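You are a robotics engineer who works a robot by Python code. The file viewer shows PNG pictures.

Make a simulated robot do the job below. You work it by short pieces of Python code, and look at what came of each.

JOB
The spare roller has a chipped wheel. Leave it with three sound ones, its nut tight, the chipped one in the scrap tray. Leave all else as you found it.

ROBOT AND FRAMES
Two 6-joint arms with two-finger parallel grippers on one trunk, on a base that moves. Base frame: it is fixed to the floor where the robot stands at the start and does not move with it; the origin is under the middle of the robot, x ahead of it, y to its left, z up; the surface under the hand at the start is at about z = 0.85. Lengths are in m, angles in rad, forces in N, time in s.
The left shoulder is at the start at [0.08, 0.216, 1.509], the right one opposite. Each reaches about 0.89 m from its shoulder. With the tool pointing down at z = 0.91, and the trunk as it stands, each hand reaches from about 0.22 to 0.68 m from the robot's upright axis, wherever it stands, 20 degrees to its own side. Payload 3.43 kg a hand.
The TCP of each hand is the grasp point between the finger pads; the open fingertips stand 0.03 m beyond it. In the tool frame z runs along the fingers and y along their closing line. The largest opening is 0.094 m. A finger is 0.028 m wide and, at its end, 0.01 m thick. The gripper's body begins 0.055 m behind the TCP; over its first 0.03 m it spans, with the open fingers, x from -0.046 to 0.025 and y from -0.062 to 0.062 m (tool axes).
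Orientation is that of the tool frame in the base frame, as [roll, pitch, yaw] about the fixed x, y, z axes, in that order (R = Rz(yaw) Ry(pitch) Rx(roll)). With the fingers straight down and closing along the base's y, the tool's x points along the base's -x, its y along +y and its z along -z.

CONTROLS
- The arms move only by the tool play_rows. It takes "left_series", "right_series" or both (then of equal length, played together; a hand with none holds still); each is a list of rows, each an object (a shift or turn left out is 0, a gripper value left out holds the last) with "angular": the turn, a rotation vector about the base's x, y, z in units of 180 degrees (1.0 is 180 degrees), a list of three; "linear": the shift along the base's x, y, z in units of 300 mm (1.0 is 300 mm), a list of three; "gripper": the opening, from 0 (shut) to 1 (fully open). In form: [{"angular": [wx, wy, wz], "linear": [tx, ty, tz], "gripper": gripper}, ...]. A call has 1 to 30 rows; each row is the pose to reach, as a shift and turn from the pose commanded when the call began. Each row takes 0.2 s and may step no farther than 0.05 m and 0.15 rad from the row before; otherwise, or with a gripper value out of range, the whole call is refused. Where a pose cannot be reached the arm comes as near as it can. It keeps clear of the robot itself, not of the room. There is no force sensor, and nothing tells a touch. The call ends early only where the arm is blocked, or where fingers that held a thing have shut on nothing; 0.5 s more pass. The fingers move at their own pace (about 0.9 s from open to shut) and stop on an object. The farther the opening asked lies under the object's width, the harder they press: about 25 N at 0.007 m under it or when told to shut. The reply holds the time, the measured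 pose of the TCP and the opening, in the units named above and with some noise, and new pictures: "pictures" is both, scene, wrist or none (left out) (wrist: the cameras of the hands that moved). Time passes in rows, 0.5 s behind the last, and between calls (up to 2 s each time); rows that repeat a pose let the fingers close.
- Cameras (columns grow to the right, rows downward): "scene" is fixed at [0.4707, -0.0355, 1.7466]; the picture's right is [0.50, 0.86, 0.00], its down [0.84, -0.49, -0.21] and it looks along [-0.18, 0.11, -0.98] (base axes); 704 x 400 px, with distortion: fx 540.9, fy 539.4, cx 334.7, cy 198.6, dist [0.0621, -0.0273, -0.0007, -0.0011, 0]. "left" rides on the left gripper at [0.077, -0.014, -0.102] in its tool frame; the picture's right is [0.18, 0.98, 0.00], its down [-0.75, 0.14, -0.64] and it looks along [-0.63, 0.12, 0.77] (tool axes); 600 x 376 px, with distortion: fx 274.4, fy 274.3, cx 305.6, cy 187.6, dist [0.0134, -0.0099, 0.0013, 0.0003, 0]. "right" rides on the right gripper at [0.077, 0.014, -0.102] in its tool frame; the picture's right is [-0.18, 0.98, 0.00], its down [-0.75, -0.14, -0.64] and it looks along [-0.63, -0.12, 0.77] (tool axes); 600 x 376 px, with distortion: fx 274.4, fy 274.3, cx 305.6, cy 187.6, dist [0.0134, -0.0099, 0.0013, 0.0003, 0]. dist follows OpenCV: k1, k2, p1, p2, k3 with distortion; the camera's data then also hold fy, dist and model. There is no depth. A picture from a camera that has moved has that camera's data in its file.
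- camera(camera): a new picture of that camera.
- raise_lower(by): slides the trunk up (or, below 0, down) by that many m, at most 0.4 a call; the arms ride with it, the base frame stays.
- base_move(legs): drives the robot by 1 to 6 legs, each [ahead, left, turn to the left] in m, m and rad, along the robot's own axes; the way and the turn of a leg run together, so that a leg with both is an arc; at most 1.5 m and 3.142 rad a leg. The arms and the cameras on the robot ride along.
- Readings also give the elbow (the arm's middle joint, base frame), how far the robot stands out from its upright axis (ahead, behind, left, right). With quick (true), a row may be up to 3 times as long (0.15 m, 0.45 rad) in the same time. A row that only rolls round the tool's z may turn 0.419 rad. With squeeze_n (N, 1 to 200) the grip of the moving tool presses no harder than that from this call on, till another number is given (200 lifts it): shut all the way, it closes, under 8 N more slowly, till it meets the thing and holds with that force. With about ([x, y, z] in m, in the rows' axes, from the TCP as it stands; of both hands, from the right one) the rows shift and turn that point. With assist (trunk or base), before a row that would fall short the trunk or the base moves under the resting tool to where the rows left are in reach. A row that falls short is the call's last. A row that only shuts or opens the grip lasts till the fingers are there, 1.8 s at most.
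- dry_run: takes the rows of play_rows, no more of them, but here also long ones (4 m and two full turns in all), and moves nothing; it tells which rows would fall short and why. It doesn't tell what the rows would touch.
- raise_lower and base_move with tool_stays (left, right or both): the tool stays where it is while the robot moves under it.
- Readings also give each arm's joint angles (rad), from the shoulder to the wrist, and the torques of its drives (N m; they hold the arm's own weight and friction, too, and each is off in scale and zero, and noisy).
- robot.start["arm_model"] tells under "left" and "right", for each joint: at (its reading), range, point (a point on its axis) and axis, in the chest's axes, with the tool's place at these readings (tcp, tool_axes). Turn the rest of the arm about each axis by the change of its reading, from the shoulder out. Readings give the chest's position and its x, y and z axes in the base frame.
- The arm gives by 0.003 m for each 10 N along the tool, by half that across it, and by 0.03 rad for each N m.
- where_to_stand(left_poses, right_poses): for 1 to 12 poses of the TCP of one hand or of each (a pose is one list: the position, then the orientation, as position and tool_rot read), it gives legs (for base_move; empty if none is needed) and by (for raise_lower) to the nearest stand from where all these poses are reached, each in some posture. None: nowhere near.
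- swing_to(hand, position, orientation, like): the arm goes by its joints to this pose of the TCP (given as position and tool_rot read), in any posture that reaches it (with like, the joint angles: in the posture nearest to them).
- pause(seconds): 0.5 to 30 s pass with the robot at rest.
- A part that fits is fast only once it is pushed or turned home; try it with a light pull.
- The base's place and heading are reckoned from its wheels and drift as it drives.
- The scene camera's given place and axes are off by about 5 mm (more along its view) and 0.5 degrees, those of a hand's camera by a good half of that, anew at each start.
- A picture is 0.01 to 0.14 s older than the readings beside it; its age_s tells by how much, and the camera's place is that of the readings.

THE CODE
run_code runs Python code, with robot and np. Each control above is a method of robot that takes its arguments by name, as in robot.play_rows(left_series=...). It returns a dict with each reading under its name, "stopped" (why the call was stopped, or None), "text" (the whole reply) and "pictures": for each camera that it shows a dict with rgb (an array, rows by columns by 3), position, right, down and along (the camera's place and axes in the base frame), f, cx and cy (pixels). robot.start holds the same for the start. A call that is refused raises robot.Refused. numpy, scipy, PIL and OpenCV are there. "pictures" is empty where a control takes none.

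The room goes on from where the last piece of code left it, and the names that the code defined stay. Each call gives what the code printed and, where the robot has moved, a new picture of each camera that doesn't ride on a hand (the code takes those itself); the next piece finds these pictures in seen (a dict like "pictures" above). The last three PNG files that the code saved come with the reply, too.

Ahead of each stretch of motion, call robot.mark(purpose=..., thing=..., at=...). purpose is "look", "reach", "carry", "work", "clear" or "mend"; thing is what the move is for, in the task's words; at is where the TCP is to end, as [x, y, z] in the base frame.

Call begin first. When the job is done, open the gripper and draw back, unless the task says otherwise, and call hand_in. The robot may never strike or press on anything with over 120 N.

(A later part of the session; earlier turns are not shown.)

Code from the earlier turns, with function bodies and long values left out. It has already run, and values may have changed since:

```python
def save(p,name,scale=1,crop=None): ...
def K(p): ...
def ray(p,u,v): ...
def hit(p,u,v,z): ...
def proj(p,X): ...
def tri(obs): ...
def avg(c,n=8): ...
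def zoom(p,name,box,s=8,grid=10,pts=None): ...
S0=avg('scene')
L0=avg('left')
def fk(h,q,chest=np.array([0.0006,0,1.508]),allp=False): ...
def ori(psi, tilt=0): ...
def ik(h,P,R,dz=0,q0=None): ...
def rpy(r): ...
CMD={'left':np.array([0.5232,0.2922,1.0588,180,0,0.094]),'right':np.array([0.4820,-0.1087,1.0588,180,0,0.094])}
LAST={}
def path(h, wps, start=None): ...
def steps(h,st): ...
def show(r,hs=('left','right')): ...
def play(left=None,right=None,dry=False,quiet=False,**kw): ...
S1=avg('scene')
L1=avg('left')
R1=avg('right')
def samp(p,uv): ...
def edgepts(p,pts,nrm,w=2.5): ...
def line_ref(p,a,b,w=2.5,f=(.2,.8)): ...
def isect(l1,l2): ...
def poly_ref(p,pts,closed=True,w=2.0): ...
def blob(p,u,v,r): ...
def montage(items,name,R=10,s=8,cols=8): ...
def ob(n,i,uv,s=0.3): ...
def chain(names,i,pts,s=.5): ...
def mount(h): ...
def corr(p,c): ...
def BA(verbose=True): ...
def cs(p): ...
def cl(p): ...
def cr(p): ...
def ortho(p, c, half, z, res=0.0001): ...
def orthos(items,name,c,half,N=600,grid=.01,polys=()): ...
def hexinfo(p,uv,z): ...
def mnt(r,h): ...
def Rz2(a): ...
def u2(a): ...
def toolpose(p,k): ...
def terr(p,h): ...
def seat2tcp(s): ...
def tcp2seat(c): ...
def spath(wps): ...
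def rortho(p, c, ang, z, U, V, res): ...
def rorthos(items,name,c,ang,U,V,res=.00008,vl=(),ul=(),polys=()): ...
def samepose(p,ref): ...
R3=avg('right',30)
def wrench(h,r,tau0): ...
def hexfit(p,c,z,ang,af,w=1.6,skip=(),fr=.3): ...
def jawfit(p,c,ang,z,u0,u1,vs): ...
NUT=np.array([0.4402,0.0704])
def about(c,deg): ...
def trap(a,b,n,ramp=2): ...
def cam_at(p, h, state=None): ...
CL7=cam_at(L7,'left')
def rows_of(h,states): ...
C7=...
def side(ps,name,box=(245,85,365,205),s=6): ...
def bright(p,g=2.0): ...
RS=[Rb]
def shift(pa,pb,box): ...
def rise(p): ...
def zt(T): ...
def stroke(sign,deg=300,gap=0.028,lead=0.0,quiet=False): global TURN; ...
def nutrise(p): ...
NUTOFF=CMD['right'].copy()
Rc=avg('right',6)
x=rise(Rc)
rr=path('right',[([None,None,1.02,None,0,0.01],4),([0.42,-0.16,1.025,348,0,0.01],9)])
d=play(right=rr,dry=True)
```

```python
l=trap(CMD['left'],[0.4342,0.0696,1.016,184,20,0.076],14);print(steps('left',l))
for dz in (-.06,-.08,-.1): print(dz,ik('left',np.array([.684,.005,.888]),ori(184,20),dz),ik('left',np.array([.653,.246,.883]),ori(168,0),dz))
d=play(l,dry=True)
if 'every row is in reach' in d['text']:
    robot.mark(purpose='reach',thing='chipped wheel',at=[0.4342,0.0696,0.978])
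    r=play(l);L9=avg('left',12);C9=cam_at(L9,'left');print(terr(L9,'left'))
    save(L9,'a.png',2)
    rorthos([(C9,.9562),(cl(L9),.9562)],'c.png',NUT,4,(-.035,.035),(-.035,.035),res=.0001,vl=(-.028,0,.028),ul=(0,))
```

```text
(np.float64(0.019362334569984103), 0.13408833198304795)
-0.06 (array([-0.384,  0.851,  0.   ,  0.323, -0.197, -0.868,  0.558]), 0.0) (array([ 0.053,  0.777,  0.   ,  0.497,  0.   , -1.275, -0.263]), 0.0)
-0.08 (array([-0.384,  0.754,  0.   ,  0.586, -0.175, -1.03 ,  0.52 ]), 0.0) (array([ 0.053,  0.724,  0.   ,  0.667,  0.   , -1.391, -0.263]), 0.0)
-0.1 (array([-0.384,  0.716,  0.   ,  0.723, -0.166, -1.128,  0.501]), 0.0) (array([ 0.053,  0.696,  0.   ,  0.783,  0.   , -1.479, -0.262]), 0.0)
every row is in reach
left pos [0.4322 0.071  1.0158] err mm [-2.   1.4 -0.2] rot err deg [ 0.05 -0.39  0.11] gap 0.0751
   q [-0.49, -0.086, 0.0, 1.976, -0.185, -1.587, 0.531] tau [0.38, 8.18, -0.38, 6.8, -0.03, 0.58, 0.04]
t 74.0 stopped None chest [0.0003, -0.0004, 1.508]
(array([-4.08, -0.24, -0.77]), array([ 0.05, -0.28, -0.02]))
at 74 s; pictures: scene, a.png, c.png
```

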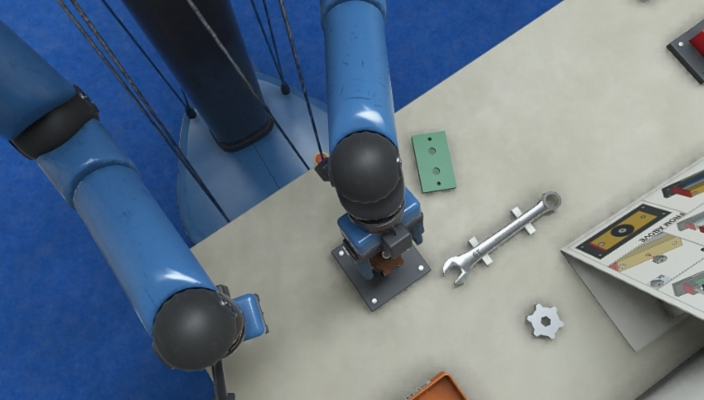

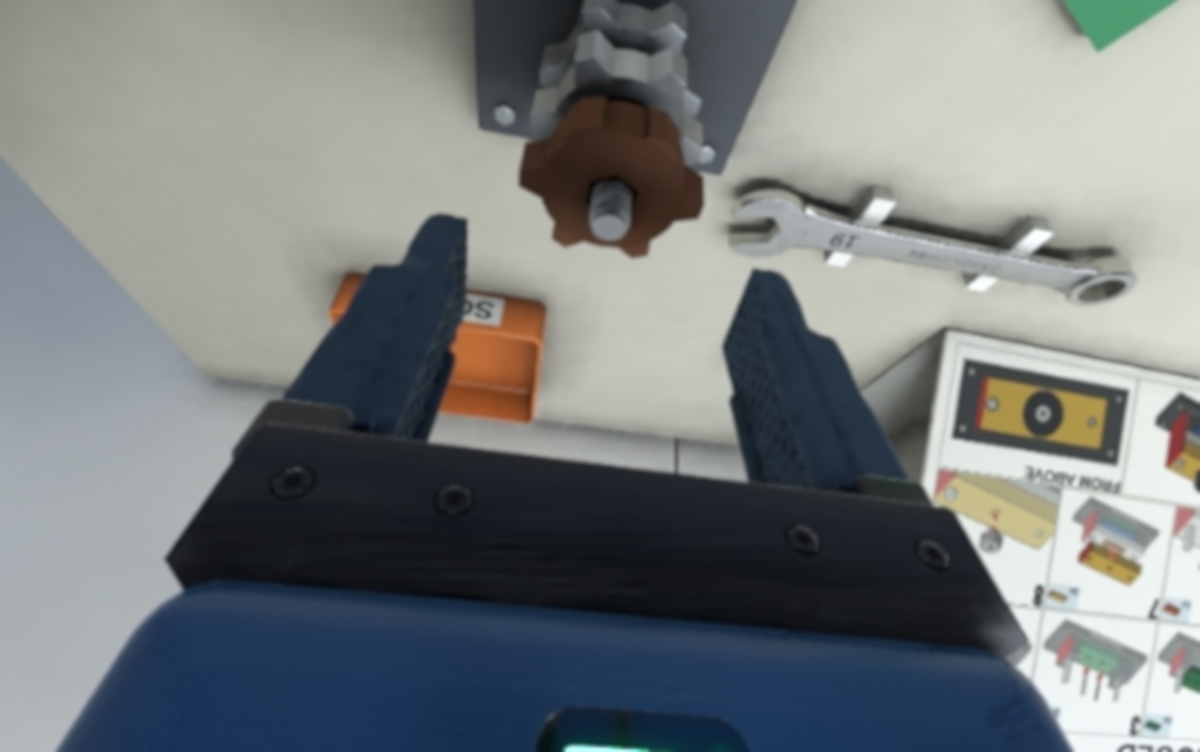

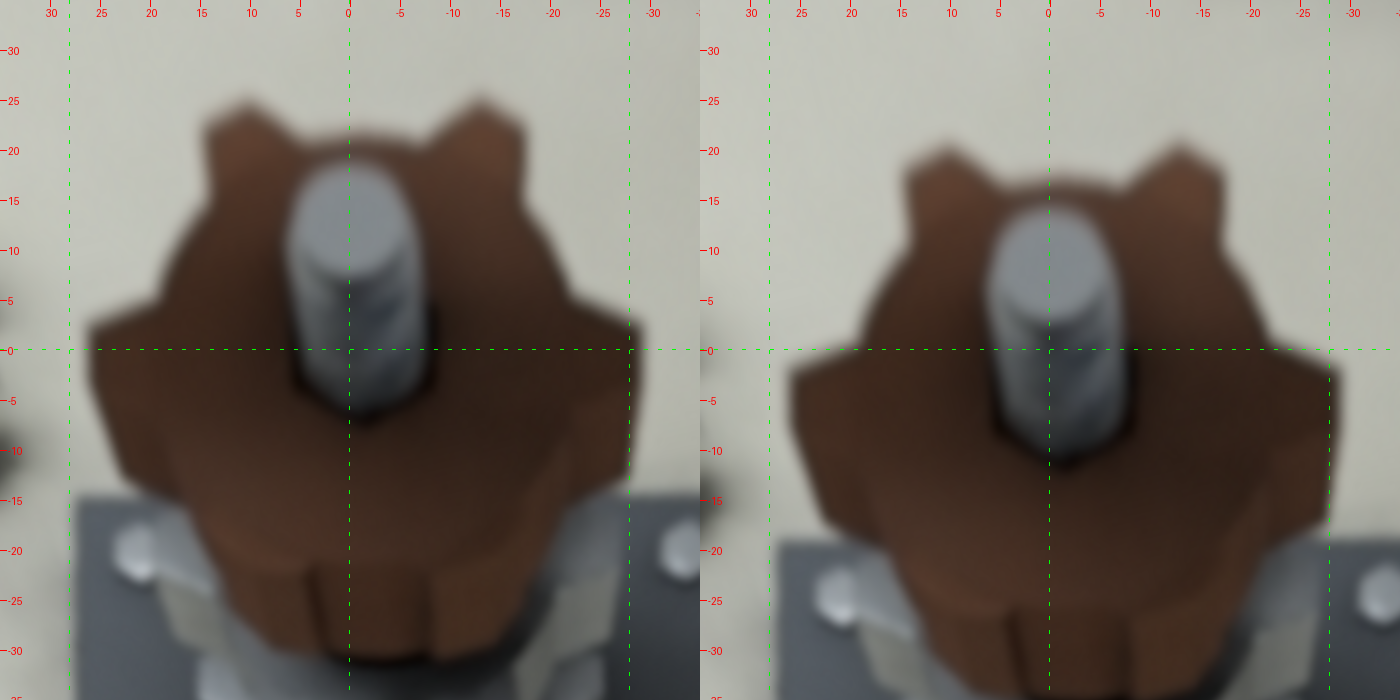

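```python
l=path('left',[([0.4343,0.0687,0.978,184,20,0.068],5)]);l+=[np.r_[l[-1][:5],0.046]]
r=play(l)
La=avg('left',4)
if 0.05<r['left_finger_gap']<0.058:
    robot.mark(purpose='carry',thing='chipped wheel',at=[0.684,0.005,0.889])
    r=play(path('left',[([None,None,1.018,184,20,0.046],7)]))
    Lb=avg('left',8)
    side([La,Lb],'a.png',(220,30,390,230),5)
```

```text
left pos [0.435  0.0693 0.9774] err mm [ 0.7  0.6 -0.6] rot err deg [-0.02 -0.17  0.09] gap 0.0564
   q [-0.489, -0.094, 0.0, 1.866, -0.185, -1.47, 0.552] tau [0.0, 8.32, -0.53, 6.94, -0.09, 0.39, 0.12]
t 75.8 stopped None chest [0.0001, -0.0003, 1.508]
left pos [0.4329 0.0706 1.0178] err mm [-1.4  1.9 -0.2] rot err deg [-0.02 -0.17 -0.02] gap 0.0564
   q [-0.492, -0.08, 0.0, 1.976, -0.185, -1.593, 0.531] tau [-0.09, 9.69, -0.12, 7.21, -0.18, 0.62, 0.1]
t 77.5 stopped None chest [0.0003, -0.0003, 1.508]
at 77 s; pictures: scene, a.png
```

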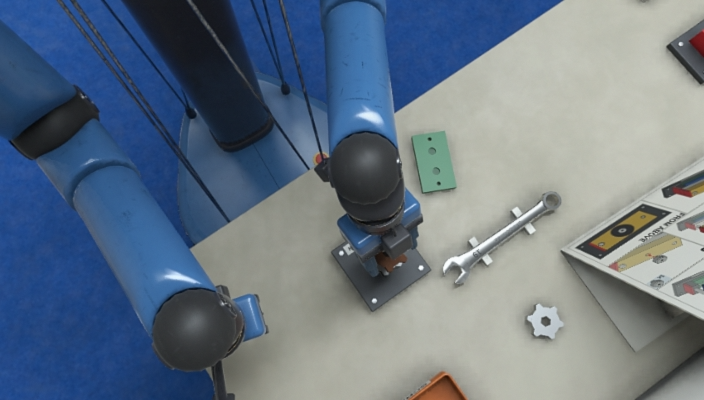

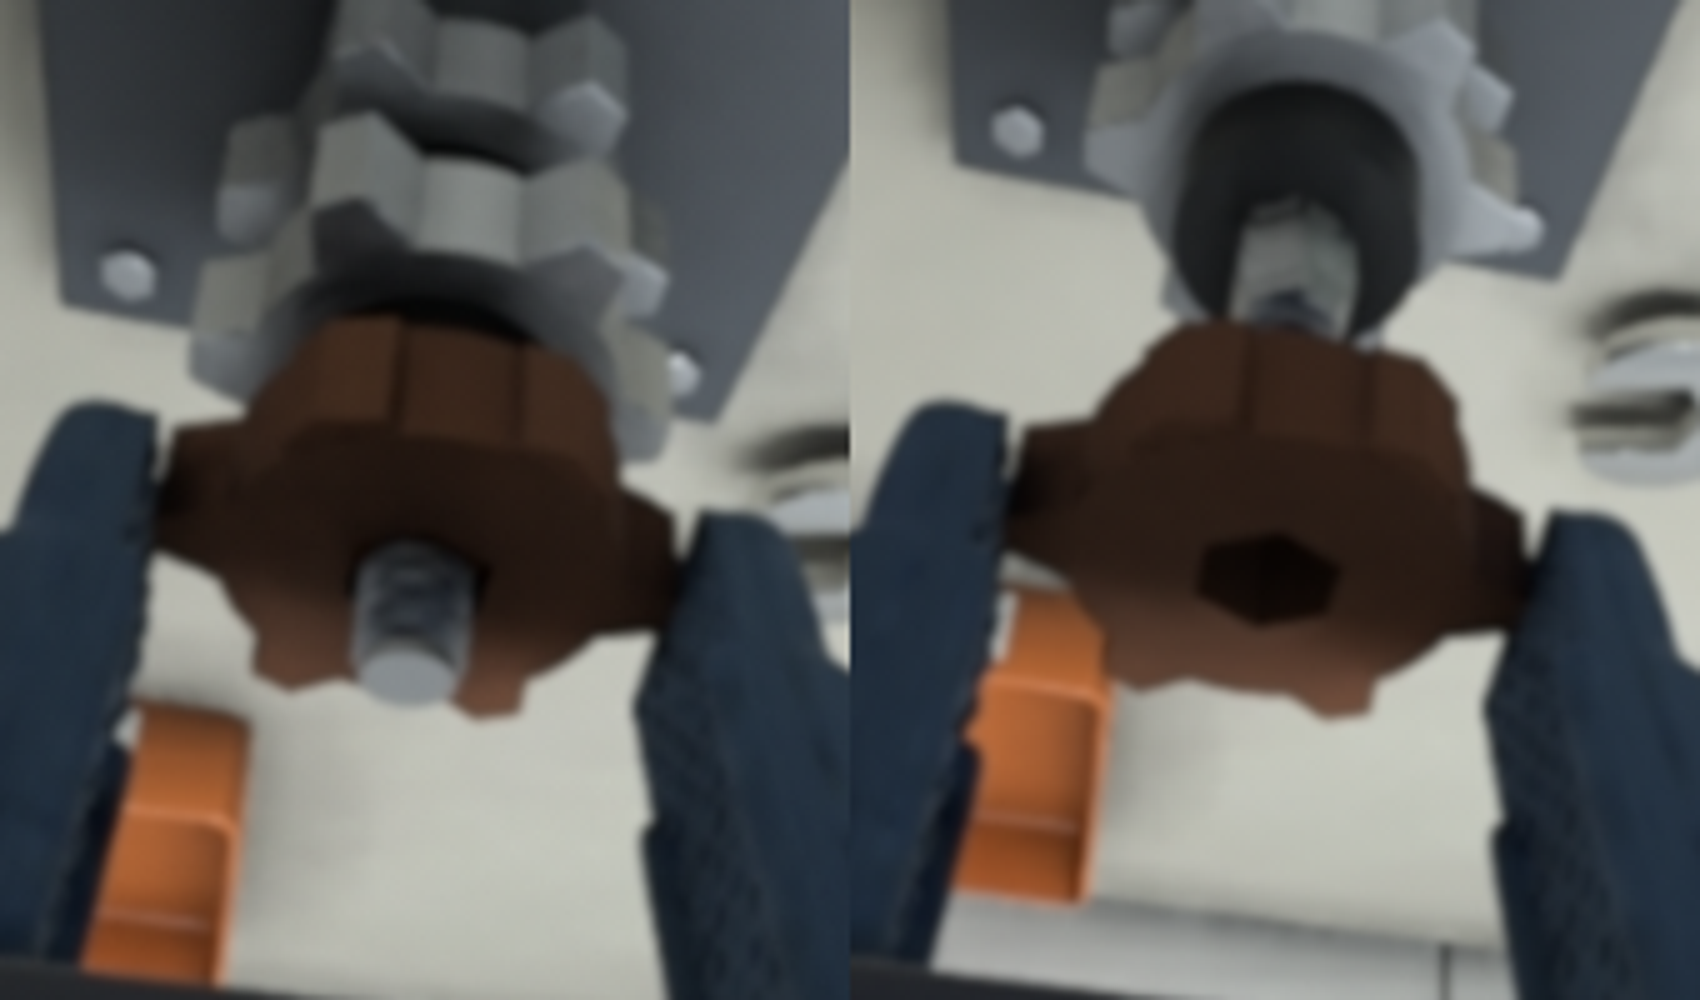

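```python
l=path('left',[([0.52,0.047,1.018,184,20,0.046],4),([0.686,0.005,0.975,184,20,0.046],7)]);print(steps('left',l))
d=play(l,dry=True)
if 'every row is in reach' in d['text']:
    r=play(l);Lc=avg('left',4);S9=avg('scene',16)
    save(Lc,'a.png',2);orthos([(cam_at(Lc,'left'),.881),(cs(S9),.881)],'b.png',(.70,0.0),.11,N=620,grid=.02)
    rorthos([(cs(S9),.934),(cs(S9),.955)],'c.png',NUT,4,(-.035,.035),(-.035,.035),res=.0001,vl=(0,),ul=(0,))
```

```text
(np.float64(0.03357167278347427), 0.0)
every row is in reach
left pos [0.6849 0.0052 0.9749] err mm [-1.1  0.2 -0.1] rot err deg [0.02 0.12 0.11] gap 0.0564
   q [-0.382, 0.742, 0.0, 0.635, -0.173, -1.068, 0.513] tau [0.29, 23.09, -0.36, 7.01, -0.04, 0.55, 0.12]
t 80.1 stopped None chest [0.0006, -0.0004, 1.508]
at 80 s; pictures: scene, a.png, b.png, c.png
```

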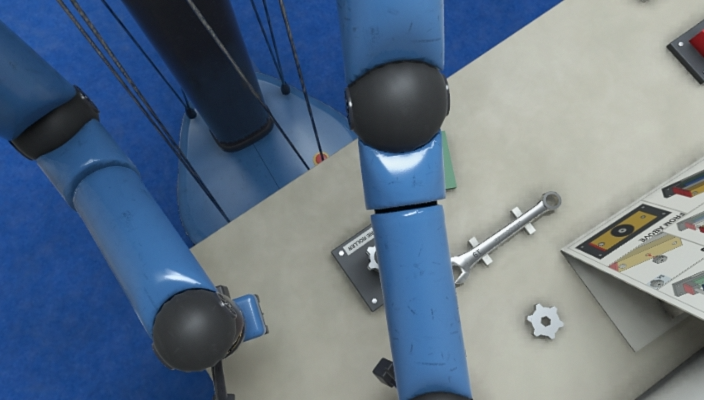

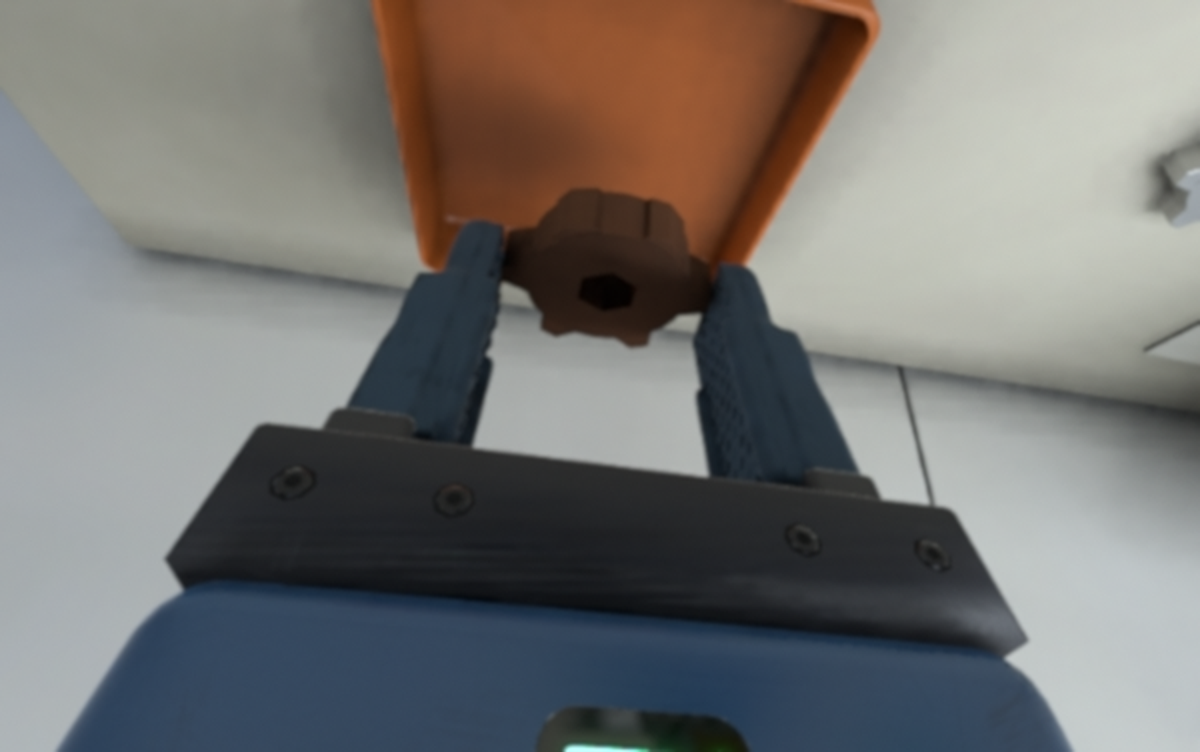

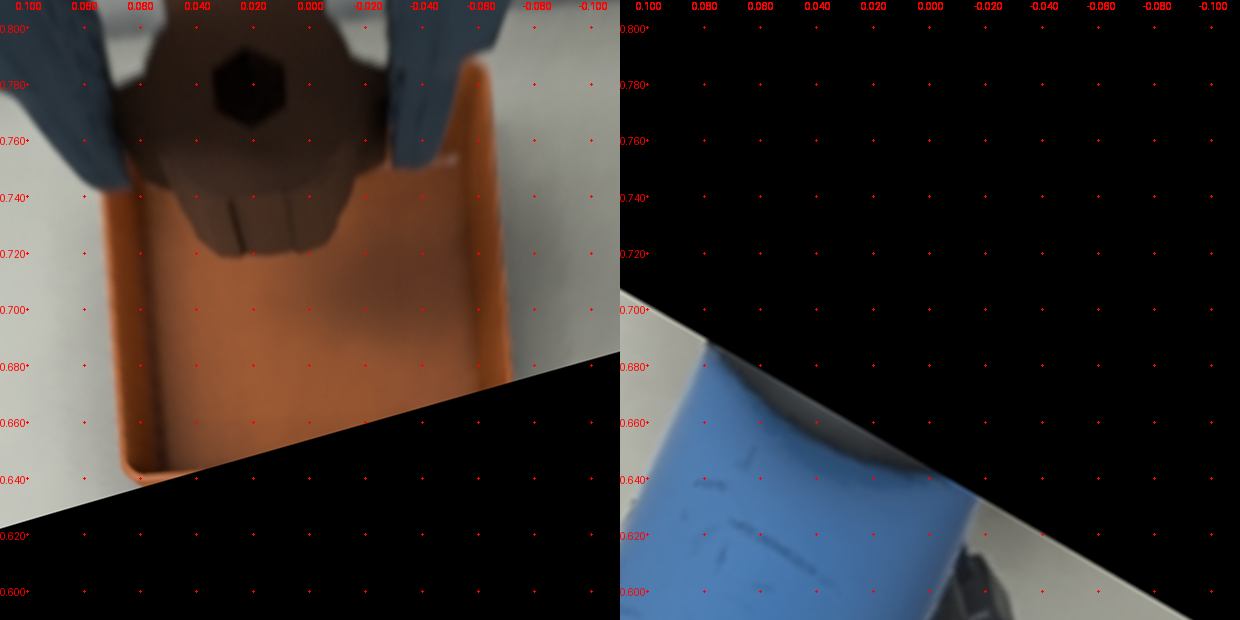

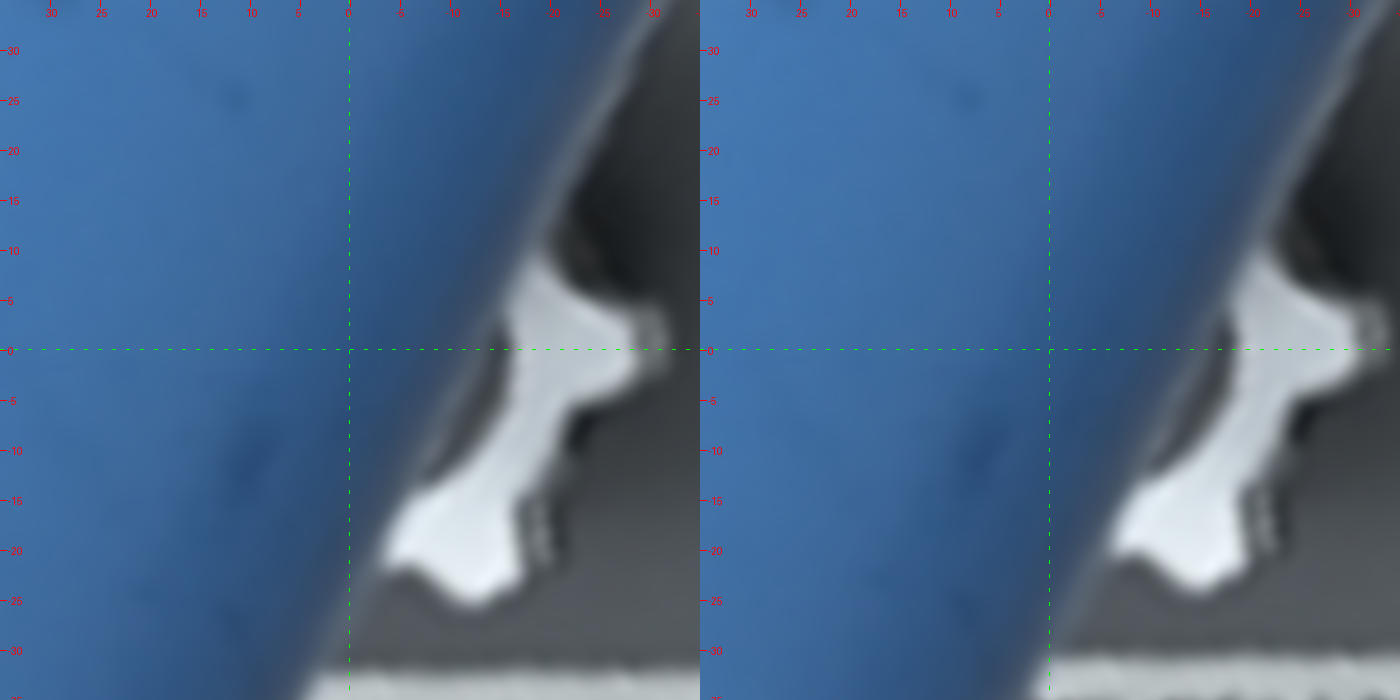

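```python
def trunk(by):
    z0=LAST['r']['chest position'][2];r=robot.raise_lower(by=by)
    for h in CMD: CMD[h][2]+=by
    LAST['r']=r;show(r);print('chest moved',r['chest position'][2]-z0);return r
r=trunk(-0.086)
Ld=avg('left',4)
robot.mark(purpose='clear',thing='chipped wheel',at=[0.68,0.005,0.94])
c=CMD['left'].copy();c[5]=0.068
r=play([c]);Le=avg('left',4)
side([Ld,Le],'a.png',(150,0,460,240),3)
print('sign corner',hit(cs(S1),560,250,.853))
for z in (1.0,1.05,1.1): print('sign edge',hit(cs(S1),703,319,z))
print(hexfit(cs(S9),(.653,.246),.8633,17,.0143),hexfit(cl(L1),(.653,.246),.8633,17,.0143),hexfit(CL7,(.653,.246),.8633,17,.0143))
```

```text
left pos [0.6856 0.0063 0.8903] err mm [-0.4  1.3  1.3] rot err deg [0.03 0.06 0.06] gap 0.0564
   q [-0.382, 0.742, 0.0, 0.635, -0.173, -1.068, 0.513] tau [-0.07, 21.79, -0.46, 5.71, 0.01, 0.41, 0.12]
right pos [ 0.4206 -0.161   0.9379] err mm [ 0.6 -1.  -1.1] rot err deg [-0.33  0.01  0.31] gap 0.0182
   q [-0.164, -0.002, 0.0, 1.955, -0.005, -1.953, -2.773] tau [-0.27, 6.03, 2.39, 4.21, -0.01, 0.22, -0.1]
t 81.7 stopped None chest [0.0008, 0.001, 1.423]
chest moved -0.08499999999999996
left pos [0.6837 0.0052 0.8889] err mm [-2.3  0.2 -0.1] rot err deg [0.13 0.07 0.1 ] gap 0.0675
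   q [-0.384, 0.742, 0.0, 0.635, -0.173, -1.068, 0.515] tau [-0.46, 21.97, -0.27, 6.45, -0.11, 0.56, 0.15]
t 82.7 stopped None chest [0.0007, 0.001, 1.423]
sign corner [0.5737 0.3362 0.853 ]
sign edge [0.7266 0.3828 1.    ]
sign edge [0.7099 0.3546 1.05  ]
sign edge [0.6931 0.3265 1.1   ]
(array([ 0.6532,  0.2461, 20.0161,  0.0144]), 0.144) (array([ 0.653 ,  0.2459, 18.8344,  0.0144]), 0.138) (array([ 0.6536,  0.2452, 20.5008,  0.0142]), 0.113)
at 83 s; pictures: scene, a.png
```

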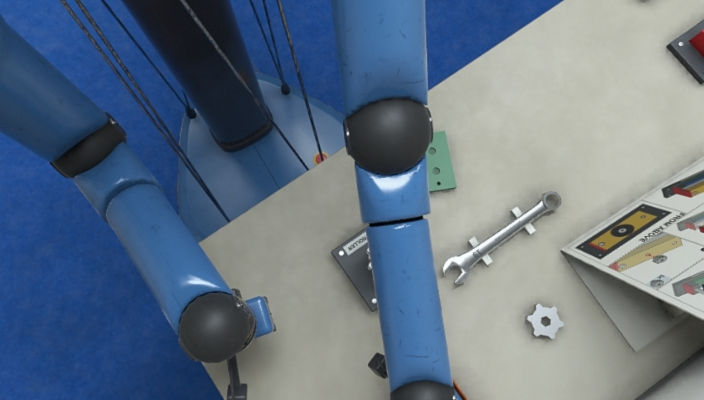

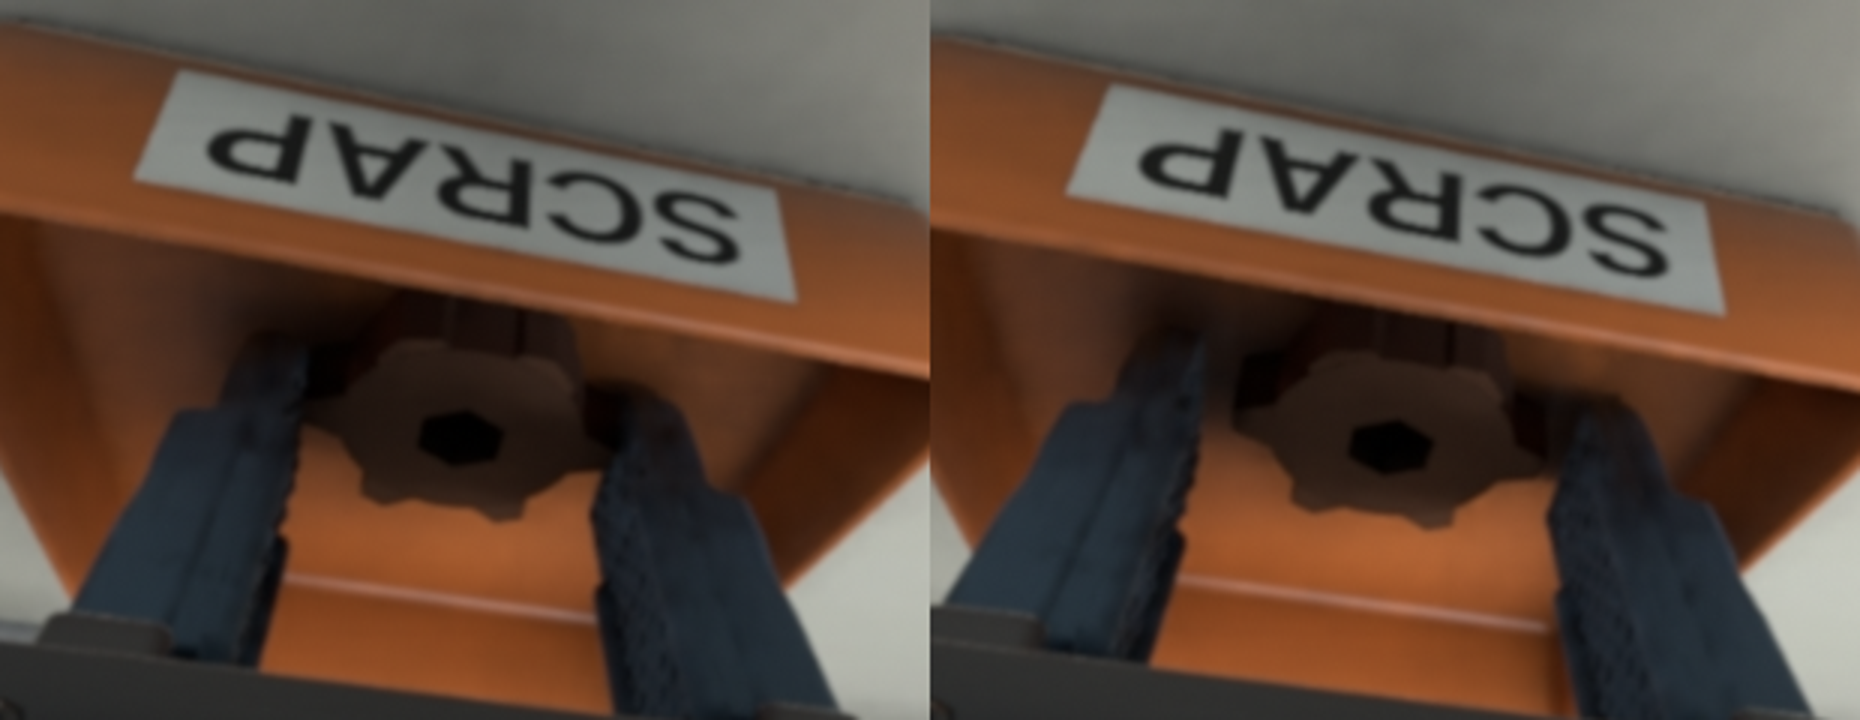

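```python
l=path('left',[([0.684,0.005,0.935,184,20,0.068],4),([0.668,0.125,0.94,177,10,0.068],5),([0.6535,0.2452,0.915,170,0,0.066],5)]);print(steps('left',l))
d=play(l,dry=True)
if 'every row is in reach' in d['text']:
    robot.mark(purpose='reach',thing='sound wheel',at=[0.653,0.246,0.884])
    r=play(l);Lf=avg('left',12);Cf=cam_at(Lf,'left');S10=avg('scene',16);print(terr(Lf,'left'))
    print(hexfit(Cf,(.654,.245),.8633,20,.0143,w=3.5))
    save(Lf,'a.png',2)
    rorthos([(Cf,.8633)],'b.png',CMD['left'][:2],-10,(-.035,.035),(-.035,.035),res=.0001,vl=(-.0253,0,.0253),ul=(-.014,0,.014))
    rorthos([(cs(S10),.934),(cs(S10),.955)],'c.png',NUT,4,(-.035,.035),(-.035,.035),res=.0001,vl=(0,),ul=(0,))
```

```text
(np.float64(0.0325584096169208), 0.05624213435005142)
every row is in reach
left pos [0.652  0.2462 0.9155] err mm [-1.5  1.   0.5] rot err deg [-0.11 -0.1  -0.  ] gap 0.0675
   q [0.056, 0.672, 0.0, 0.885, 0.002, -1.553, -0.23] tau [-0.17, 21.84, -0.54, 6.02, -0.01, 0.21, 0.15]
t 85.9 stopped None chest [0.0011, 0.0011, 1.423]
(array([-2.69,  1.89, -0.86]), array([-0.02, -0.1 ,  0.01]))
(array([ 0.6566,  0.2434, 19.7579,  0.0146]), 0.036)
at 86 s; pictures: scene, a.png, b.png, c.png
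```

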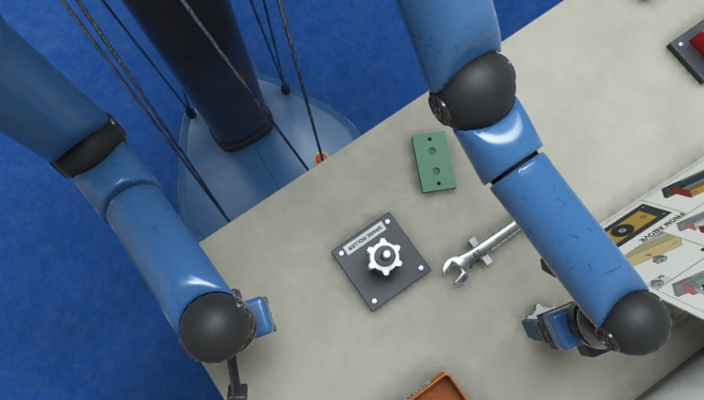

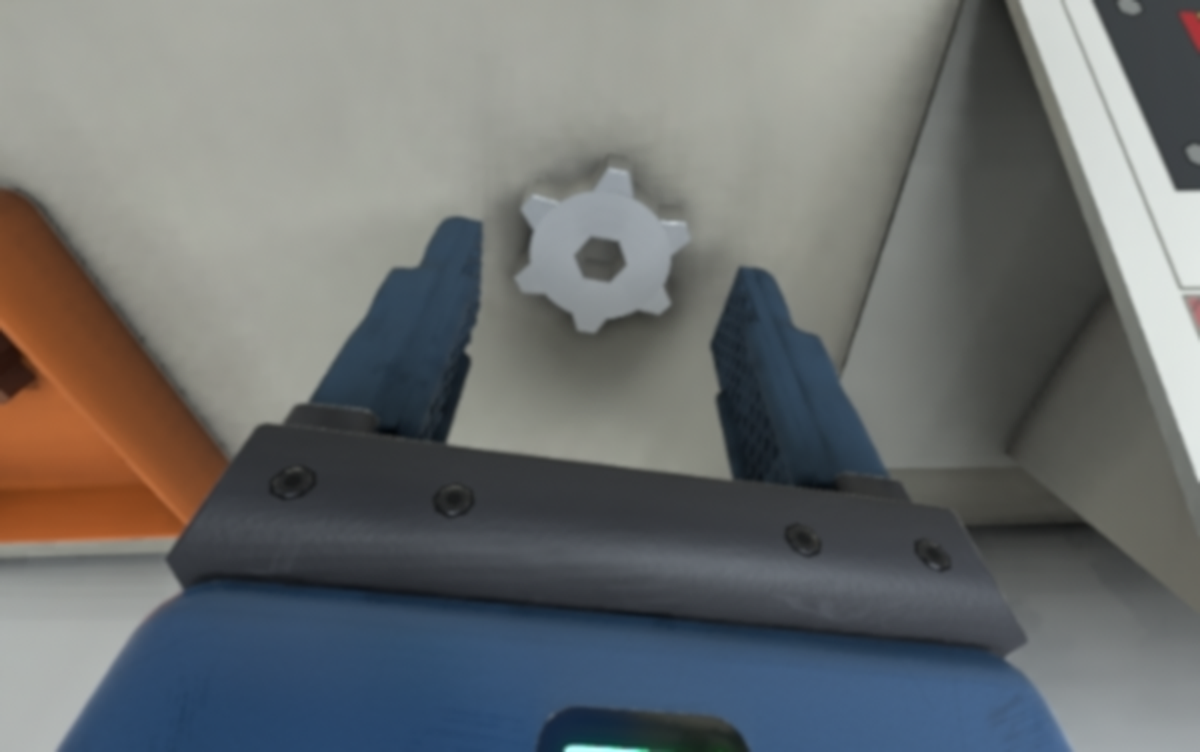

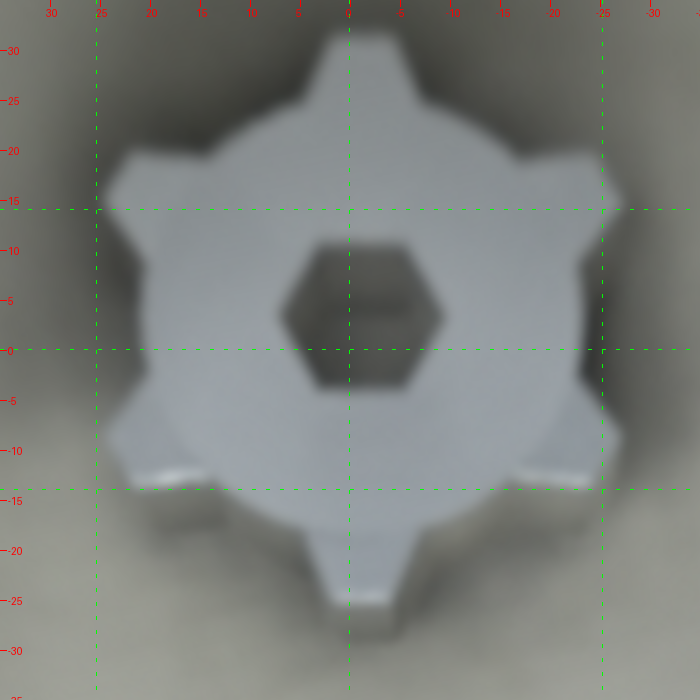

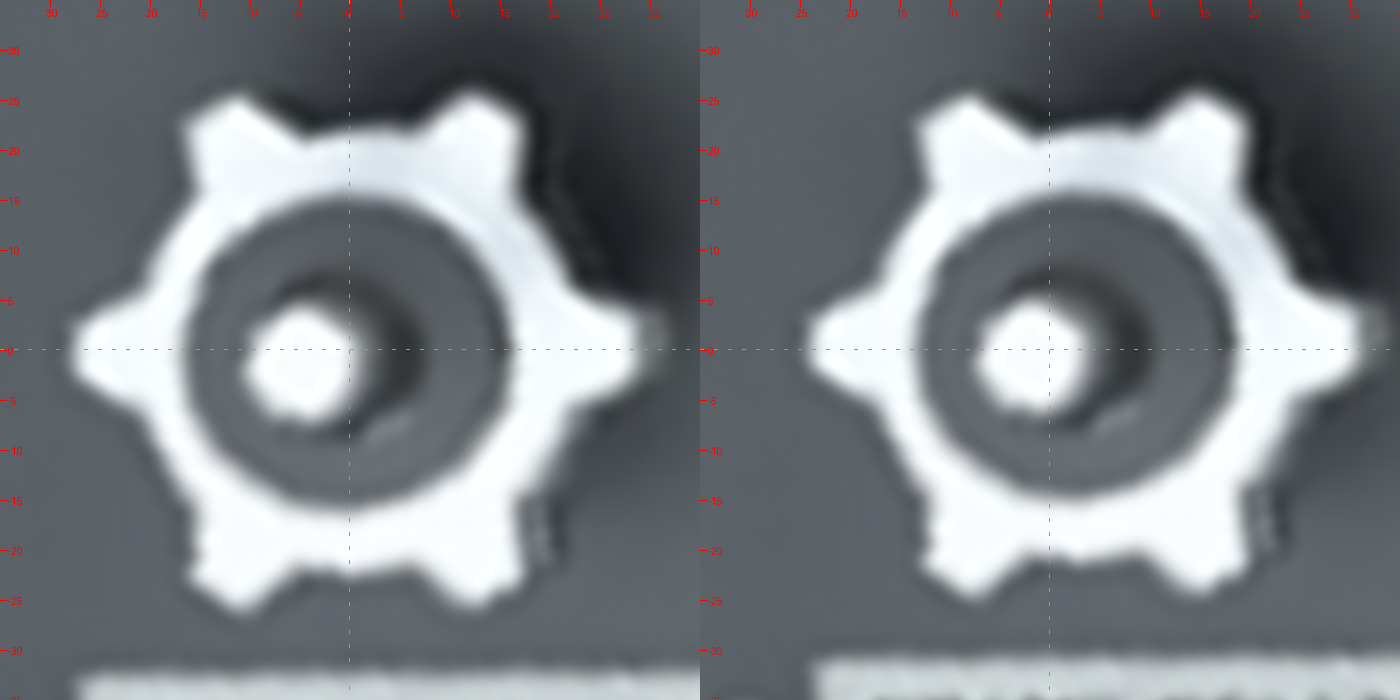

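```python
l=path('left',[([0.6557,0.2437,0.8848,169.8,0,0.062],5)]);l+=[np.r_[l[-1][:5],0.042]]
r=play(l);Lg=avg('left',8);Cg=cam_at(Lg,'left')
print(hexfit(Cg,CMD['left'][:2],.864,20,.0143,w=3.5))
rorthos([(Cg,.864)],'b.png',CMD['left'][:2],-10.2,(-.035,.035),(-.035,.035),res=.0001,vl=(-.0253,0,.0253),ul=(-.014,0,.014))
if 0.049<r['left_finger_gap']<0.054:
    robot.mark(purpose='carry',thing='sound wheel',at=[0.44,0.07,0.977])
    r=trunk(0.085)
    Lh=avg('left',8);side([Lg,Lh],'a.png',(220,60,390,230),5)
```

```text
left pos [0.655  0.244  0.8847] err mm [-0.7  0.3 -0.1] rot err deg [ 0.03 -0.01  0.2 ] gap 0.0519
   q [0.049, 0.719, 0.0, 0.7, 0.0, -1.419, -0.225] tau [-0.49, 21.18, -0.23, 6.09, 0.0, 0.22, 0.15]
t 87.8 stopped None chest [0.001, 0.001, 1.423]
(array([ 0.6554,  0.2437, 19.8682,  0.0145]), 0.047)
left pos [0.655  0.2446 0.968 ] err mm [-0.7  0.9 -1.8] rot err deg [-0.09  0.02  0.2 ] gap 0.0519
   q [0.051, 0.717, 0.0, 0.702, 0.002, -1.419, -0.225] tau [-0.27, 22.82, -0.31, 6.26, 0.09, 0.06, 0.15]
right pos [ 0.4211 -0.159   1.023 ] err mm [ 1.1  1.  -1. ] rot err deg [-0.3   0.12  0.31] gap 0.0182
   q [-0.166, -0.003, 0.0, 1.953, -0.005, -1.951, -2.772] tau [-0.08, 7.04, 2.35, 4.72, 0.03, 0.05, -0.11]
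t 89.4 stopped None chest [0.0006, 0.0006, 1.5079]
chest moved 0.08489999999999998
at 89 s; pictures: scene, b.png, a.png
```

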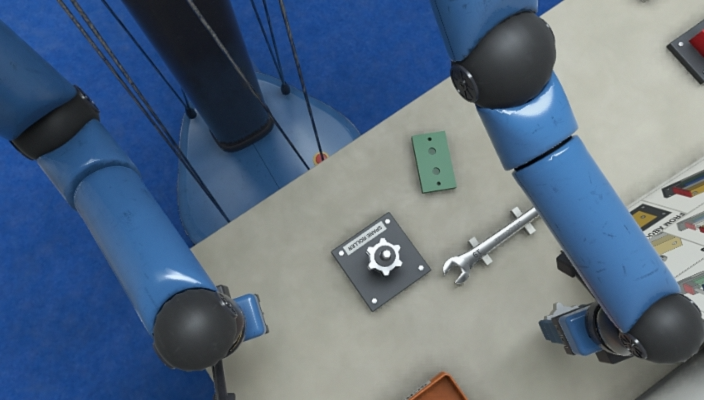

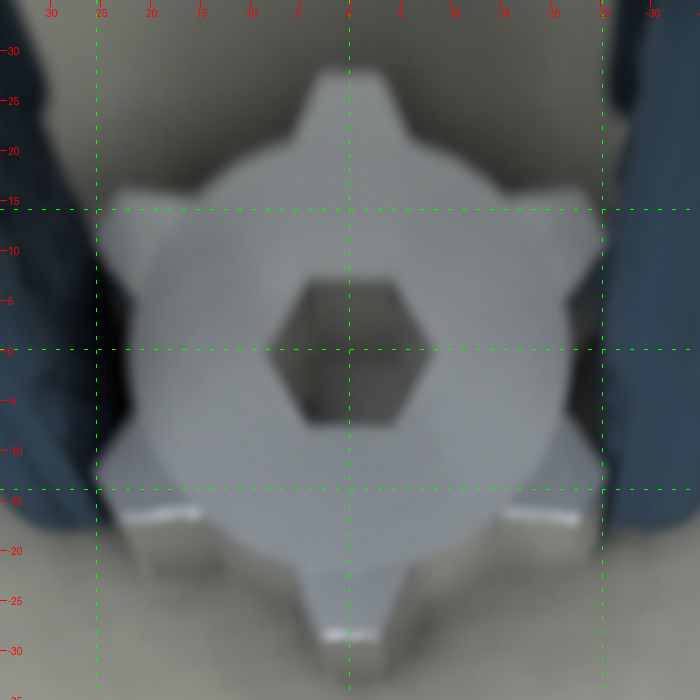

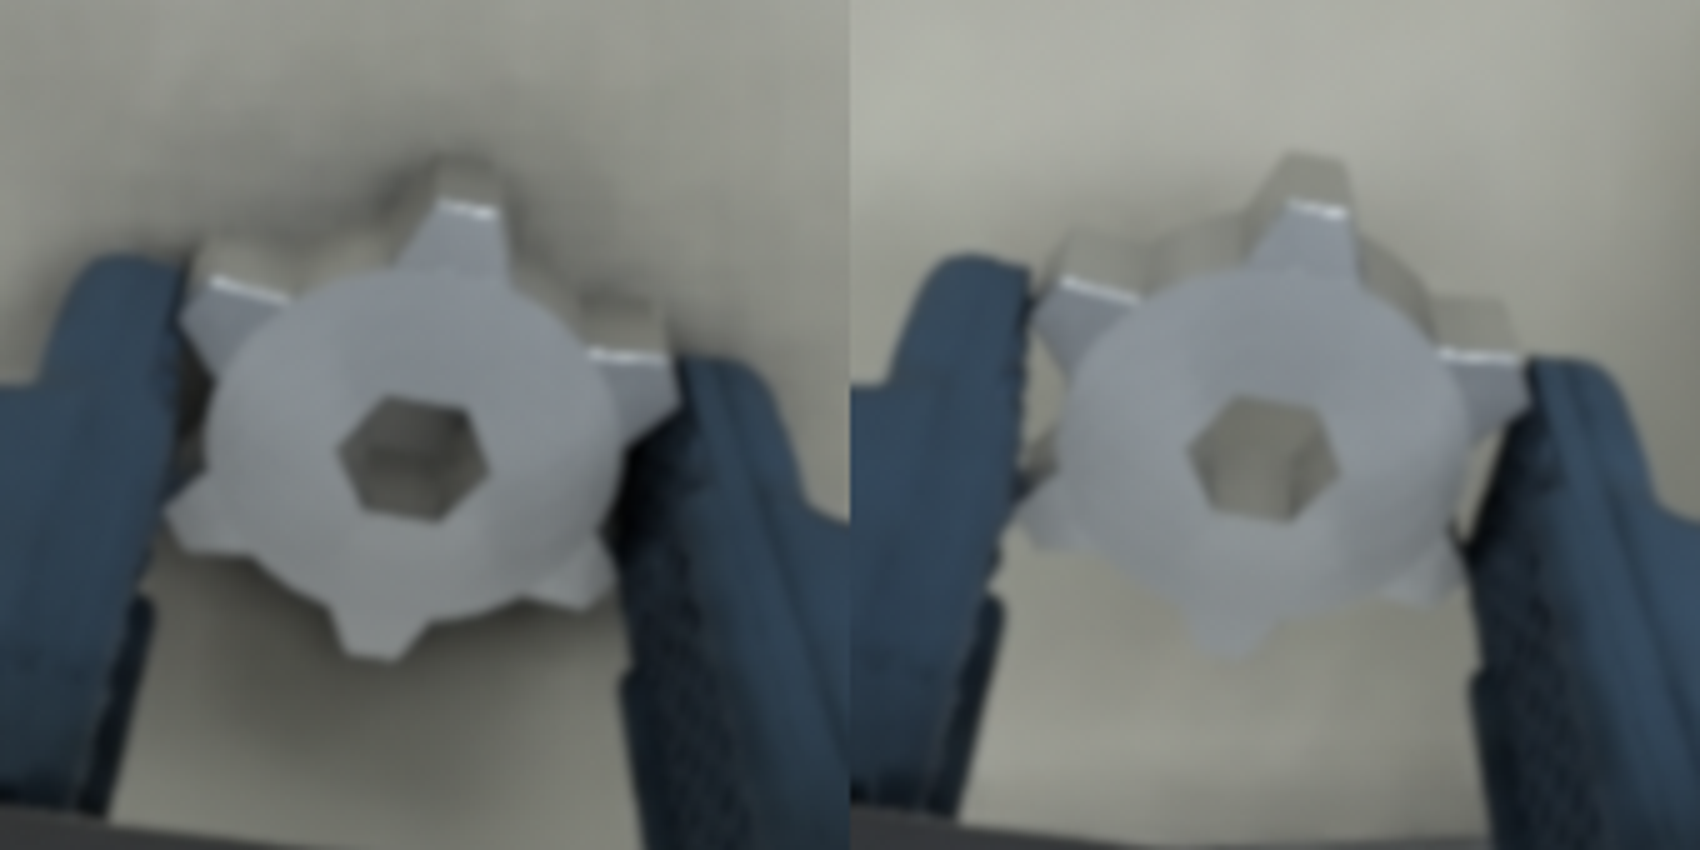

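```python
l=path('left',[([0.55,0.157,1.012,162,0,0.042],6),([0.4415,0.0685,1.012,154.3,0,0.042],6)]);print(steps('left',l))
d=play(l,dry=True)
def wheel_outline(c,ang):
    pts=[]
    for k in range(6):
        R=Rz2(ang+60*k);pts+=[np.array(c[:2])+R@np.array(q) for q in [(.0212,-.0058),(.028,-.003),(.028,.003),(.0212,.0058)]]
    return pts+[pts[0]]
if 'every row is in reach' in d['text']:
    r=play(l);Li=avg('left',12);Ci=cam_at(Li,'left');print(terr(Li,'left'))
    zoom(Li,'a.png',(200,0,410,210),5)
    c=CMD['left'][:2]
    rorthos([(Ci,.934),(Ci,.912)],'b.png',c,-25.7,(-.04,.03),(-.035,.035),res=.0001,vl=(0,),ul=(0,),polys=[wheel_outline(c,154.3)])
    Cb=cam_at(Lb,'left',np.array([0.4343,0.0687,1.018,184,20,0]))
    rorthos([(Cb,.934),(cr(R3),.934)],'c.png',(0.4403,0.0690),4,(-.04,.03),(-.035,.035),res=.0001,vl=(0,),ul=(0,),polys=[wheel_outline((0.4403,0.0690),154.3)])
```

```text
(np.float64(0.031398092373498235), 0.02964244681209705)
every row is in reach
left pos [0.4408 0.0679 1.0097] err mm [-0.7 -0.6 -2.3] rot err deg [0.18 0.04 0.23] gap 0.0519
   q [-0.389, 0.108, 0.0, 1.784, -0.003, -1.89, -0.056] tau [0.33, 12.74, -0.44, 6.5, 0.13, 0.07, 0.03]
t 92.2 stopped None chest [0.0005, 0.0005, 1.508]
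(array([-2.35, -0.34, -1.58]), array([ 0.09, -0.19,  0.24]))
at 92 s; pictures: scene, a.png, b.png, c.png
```

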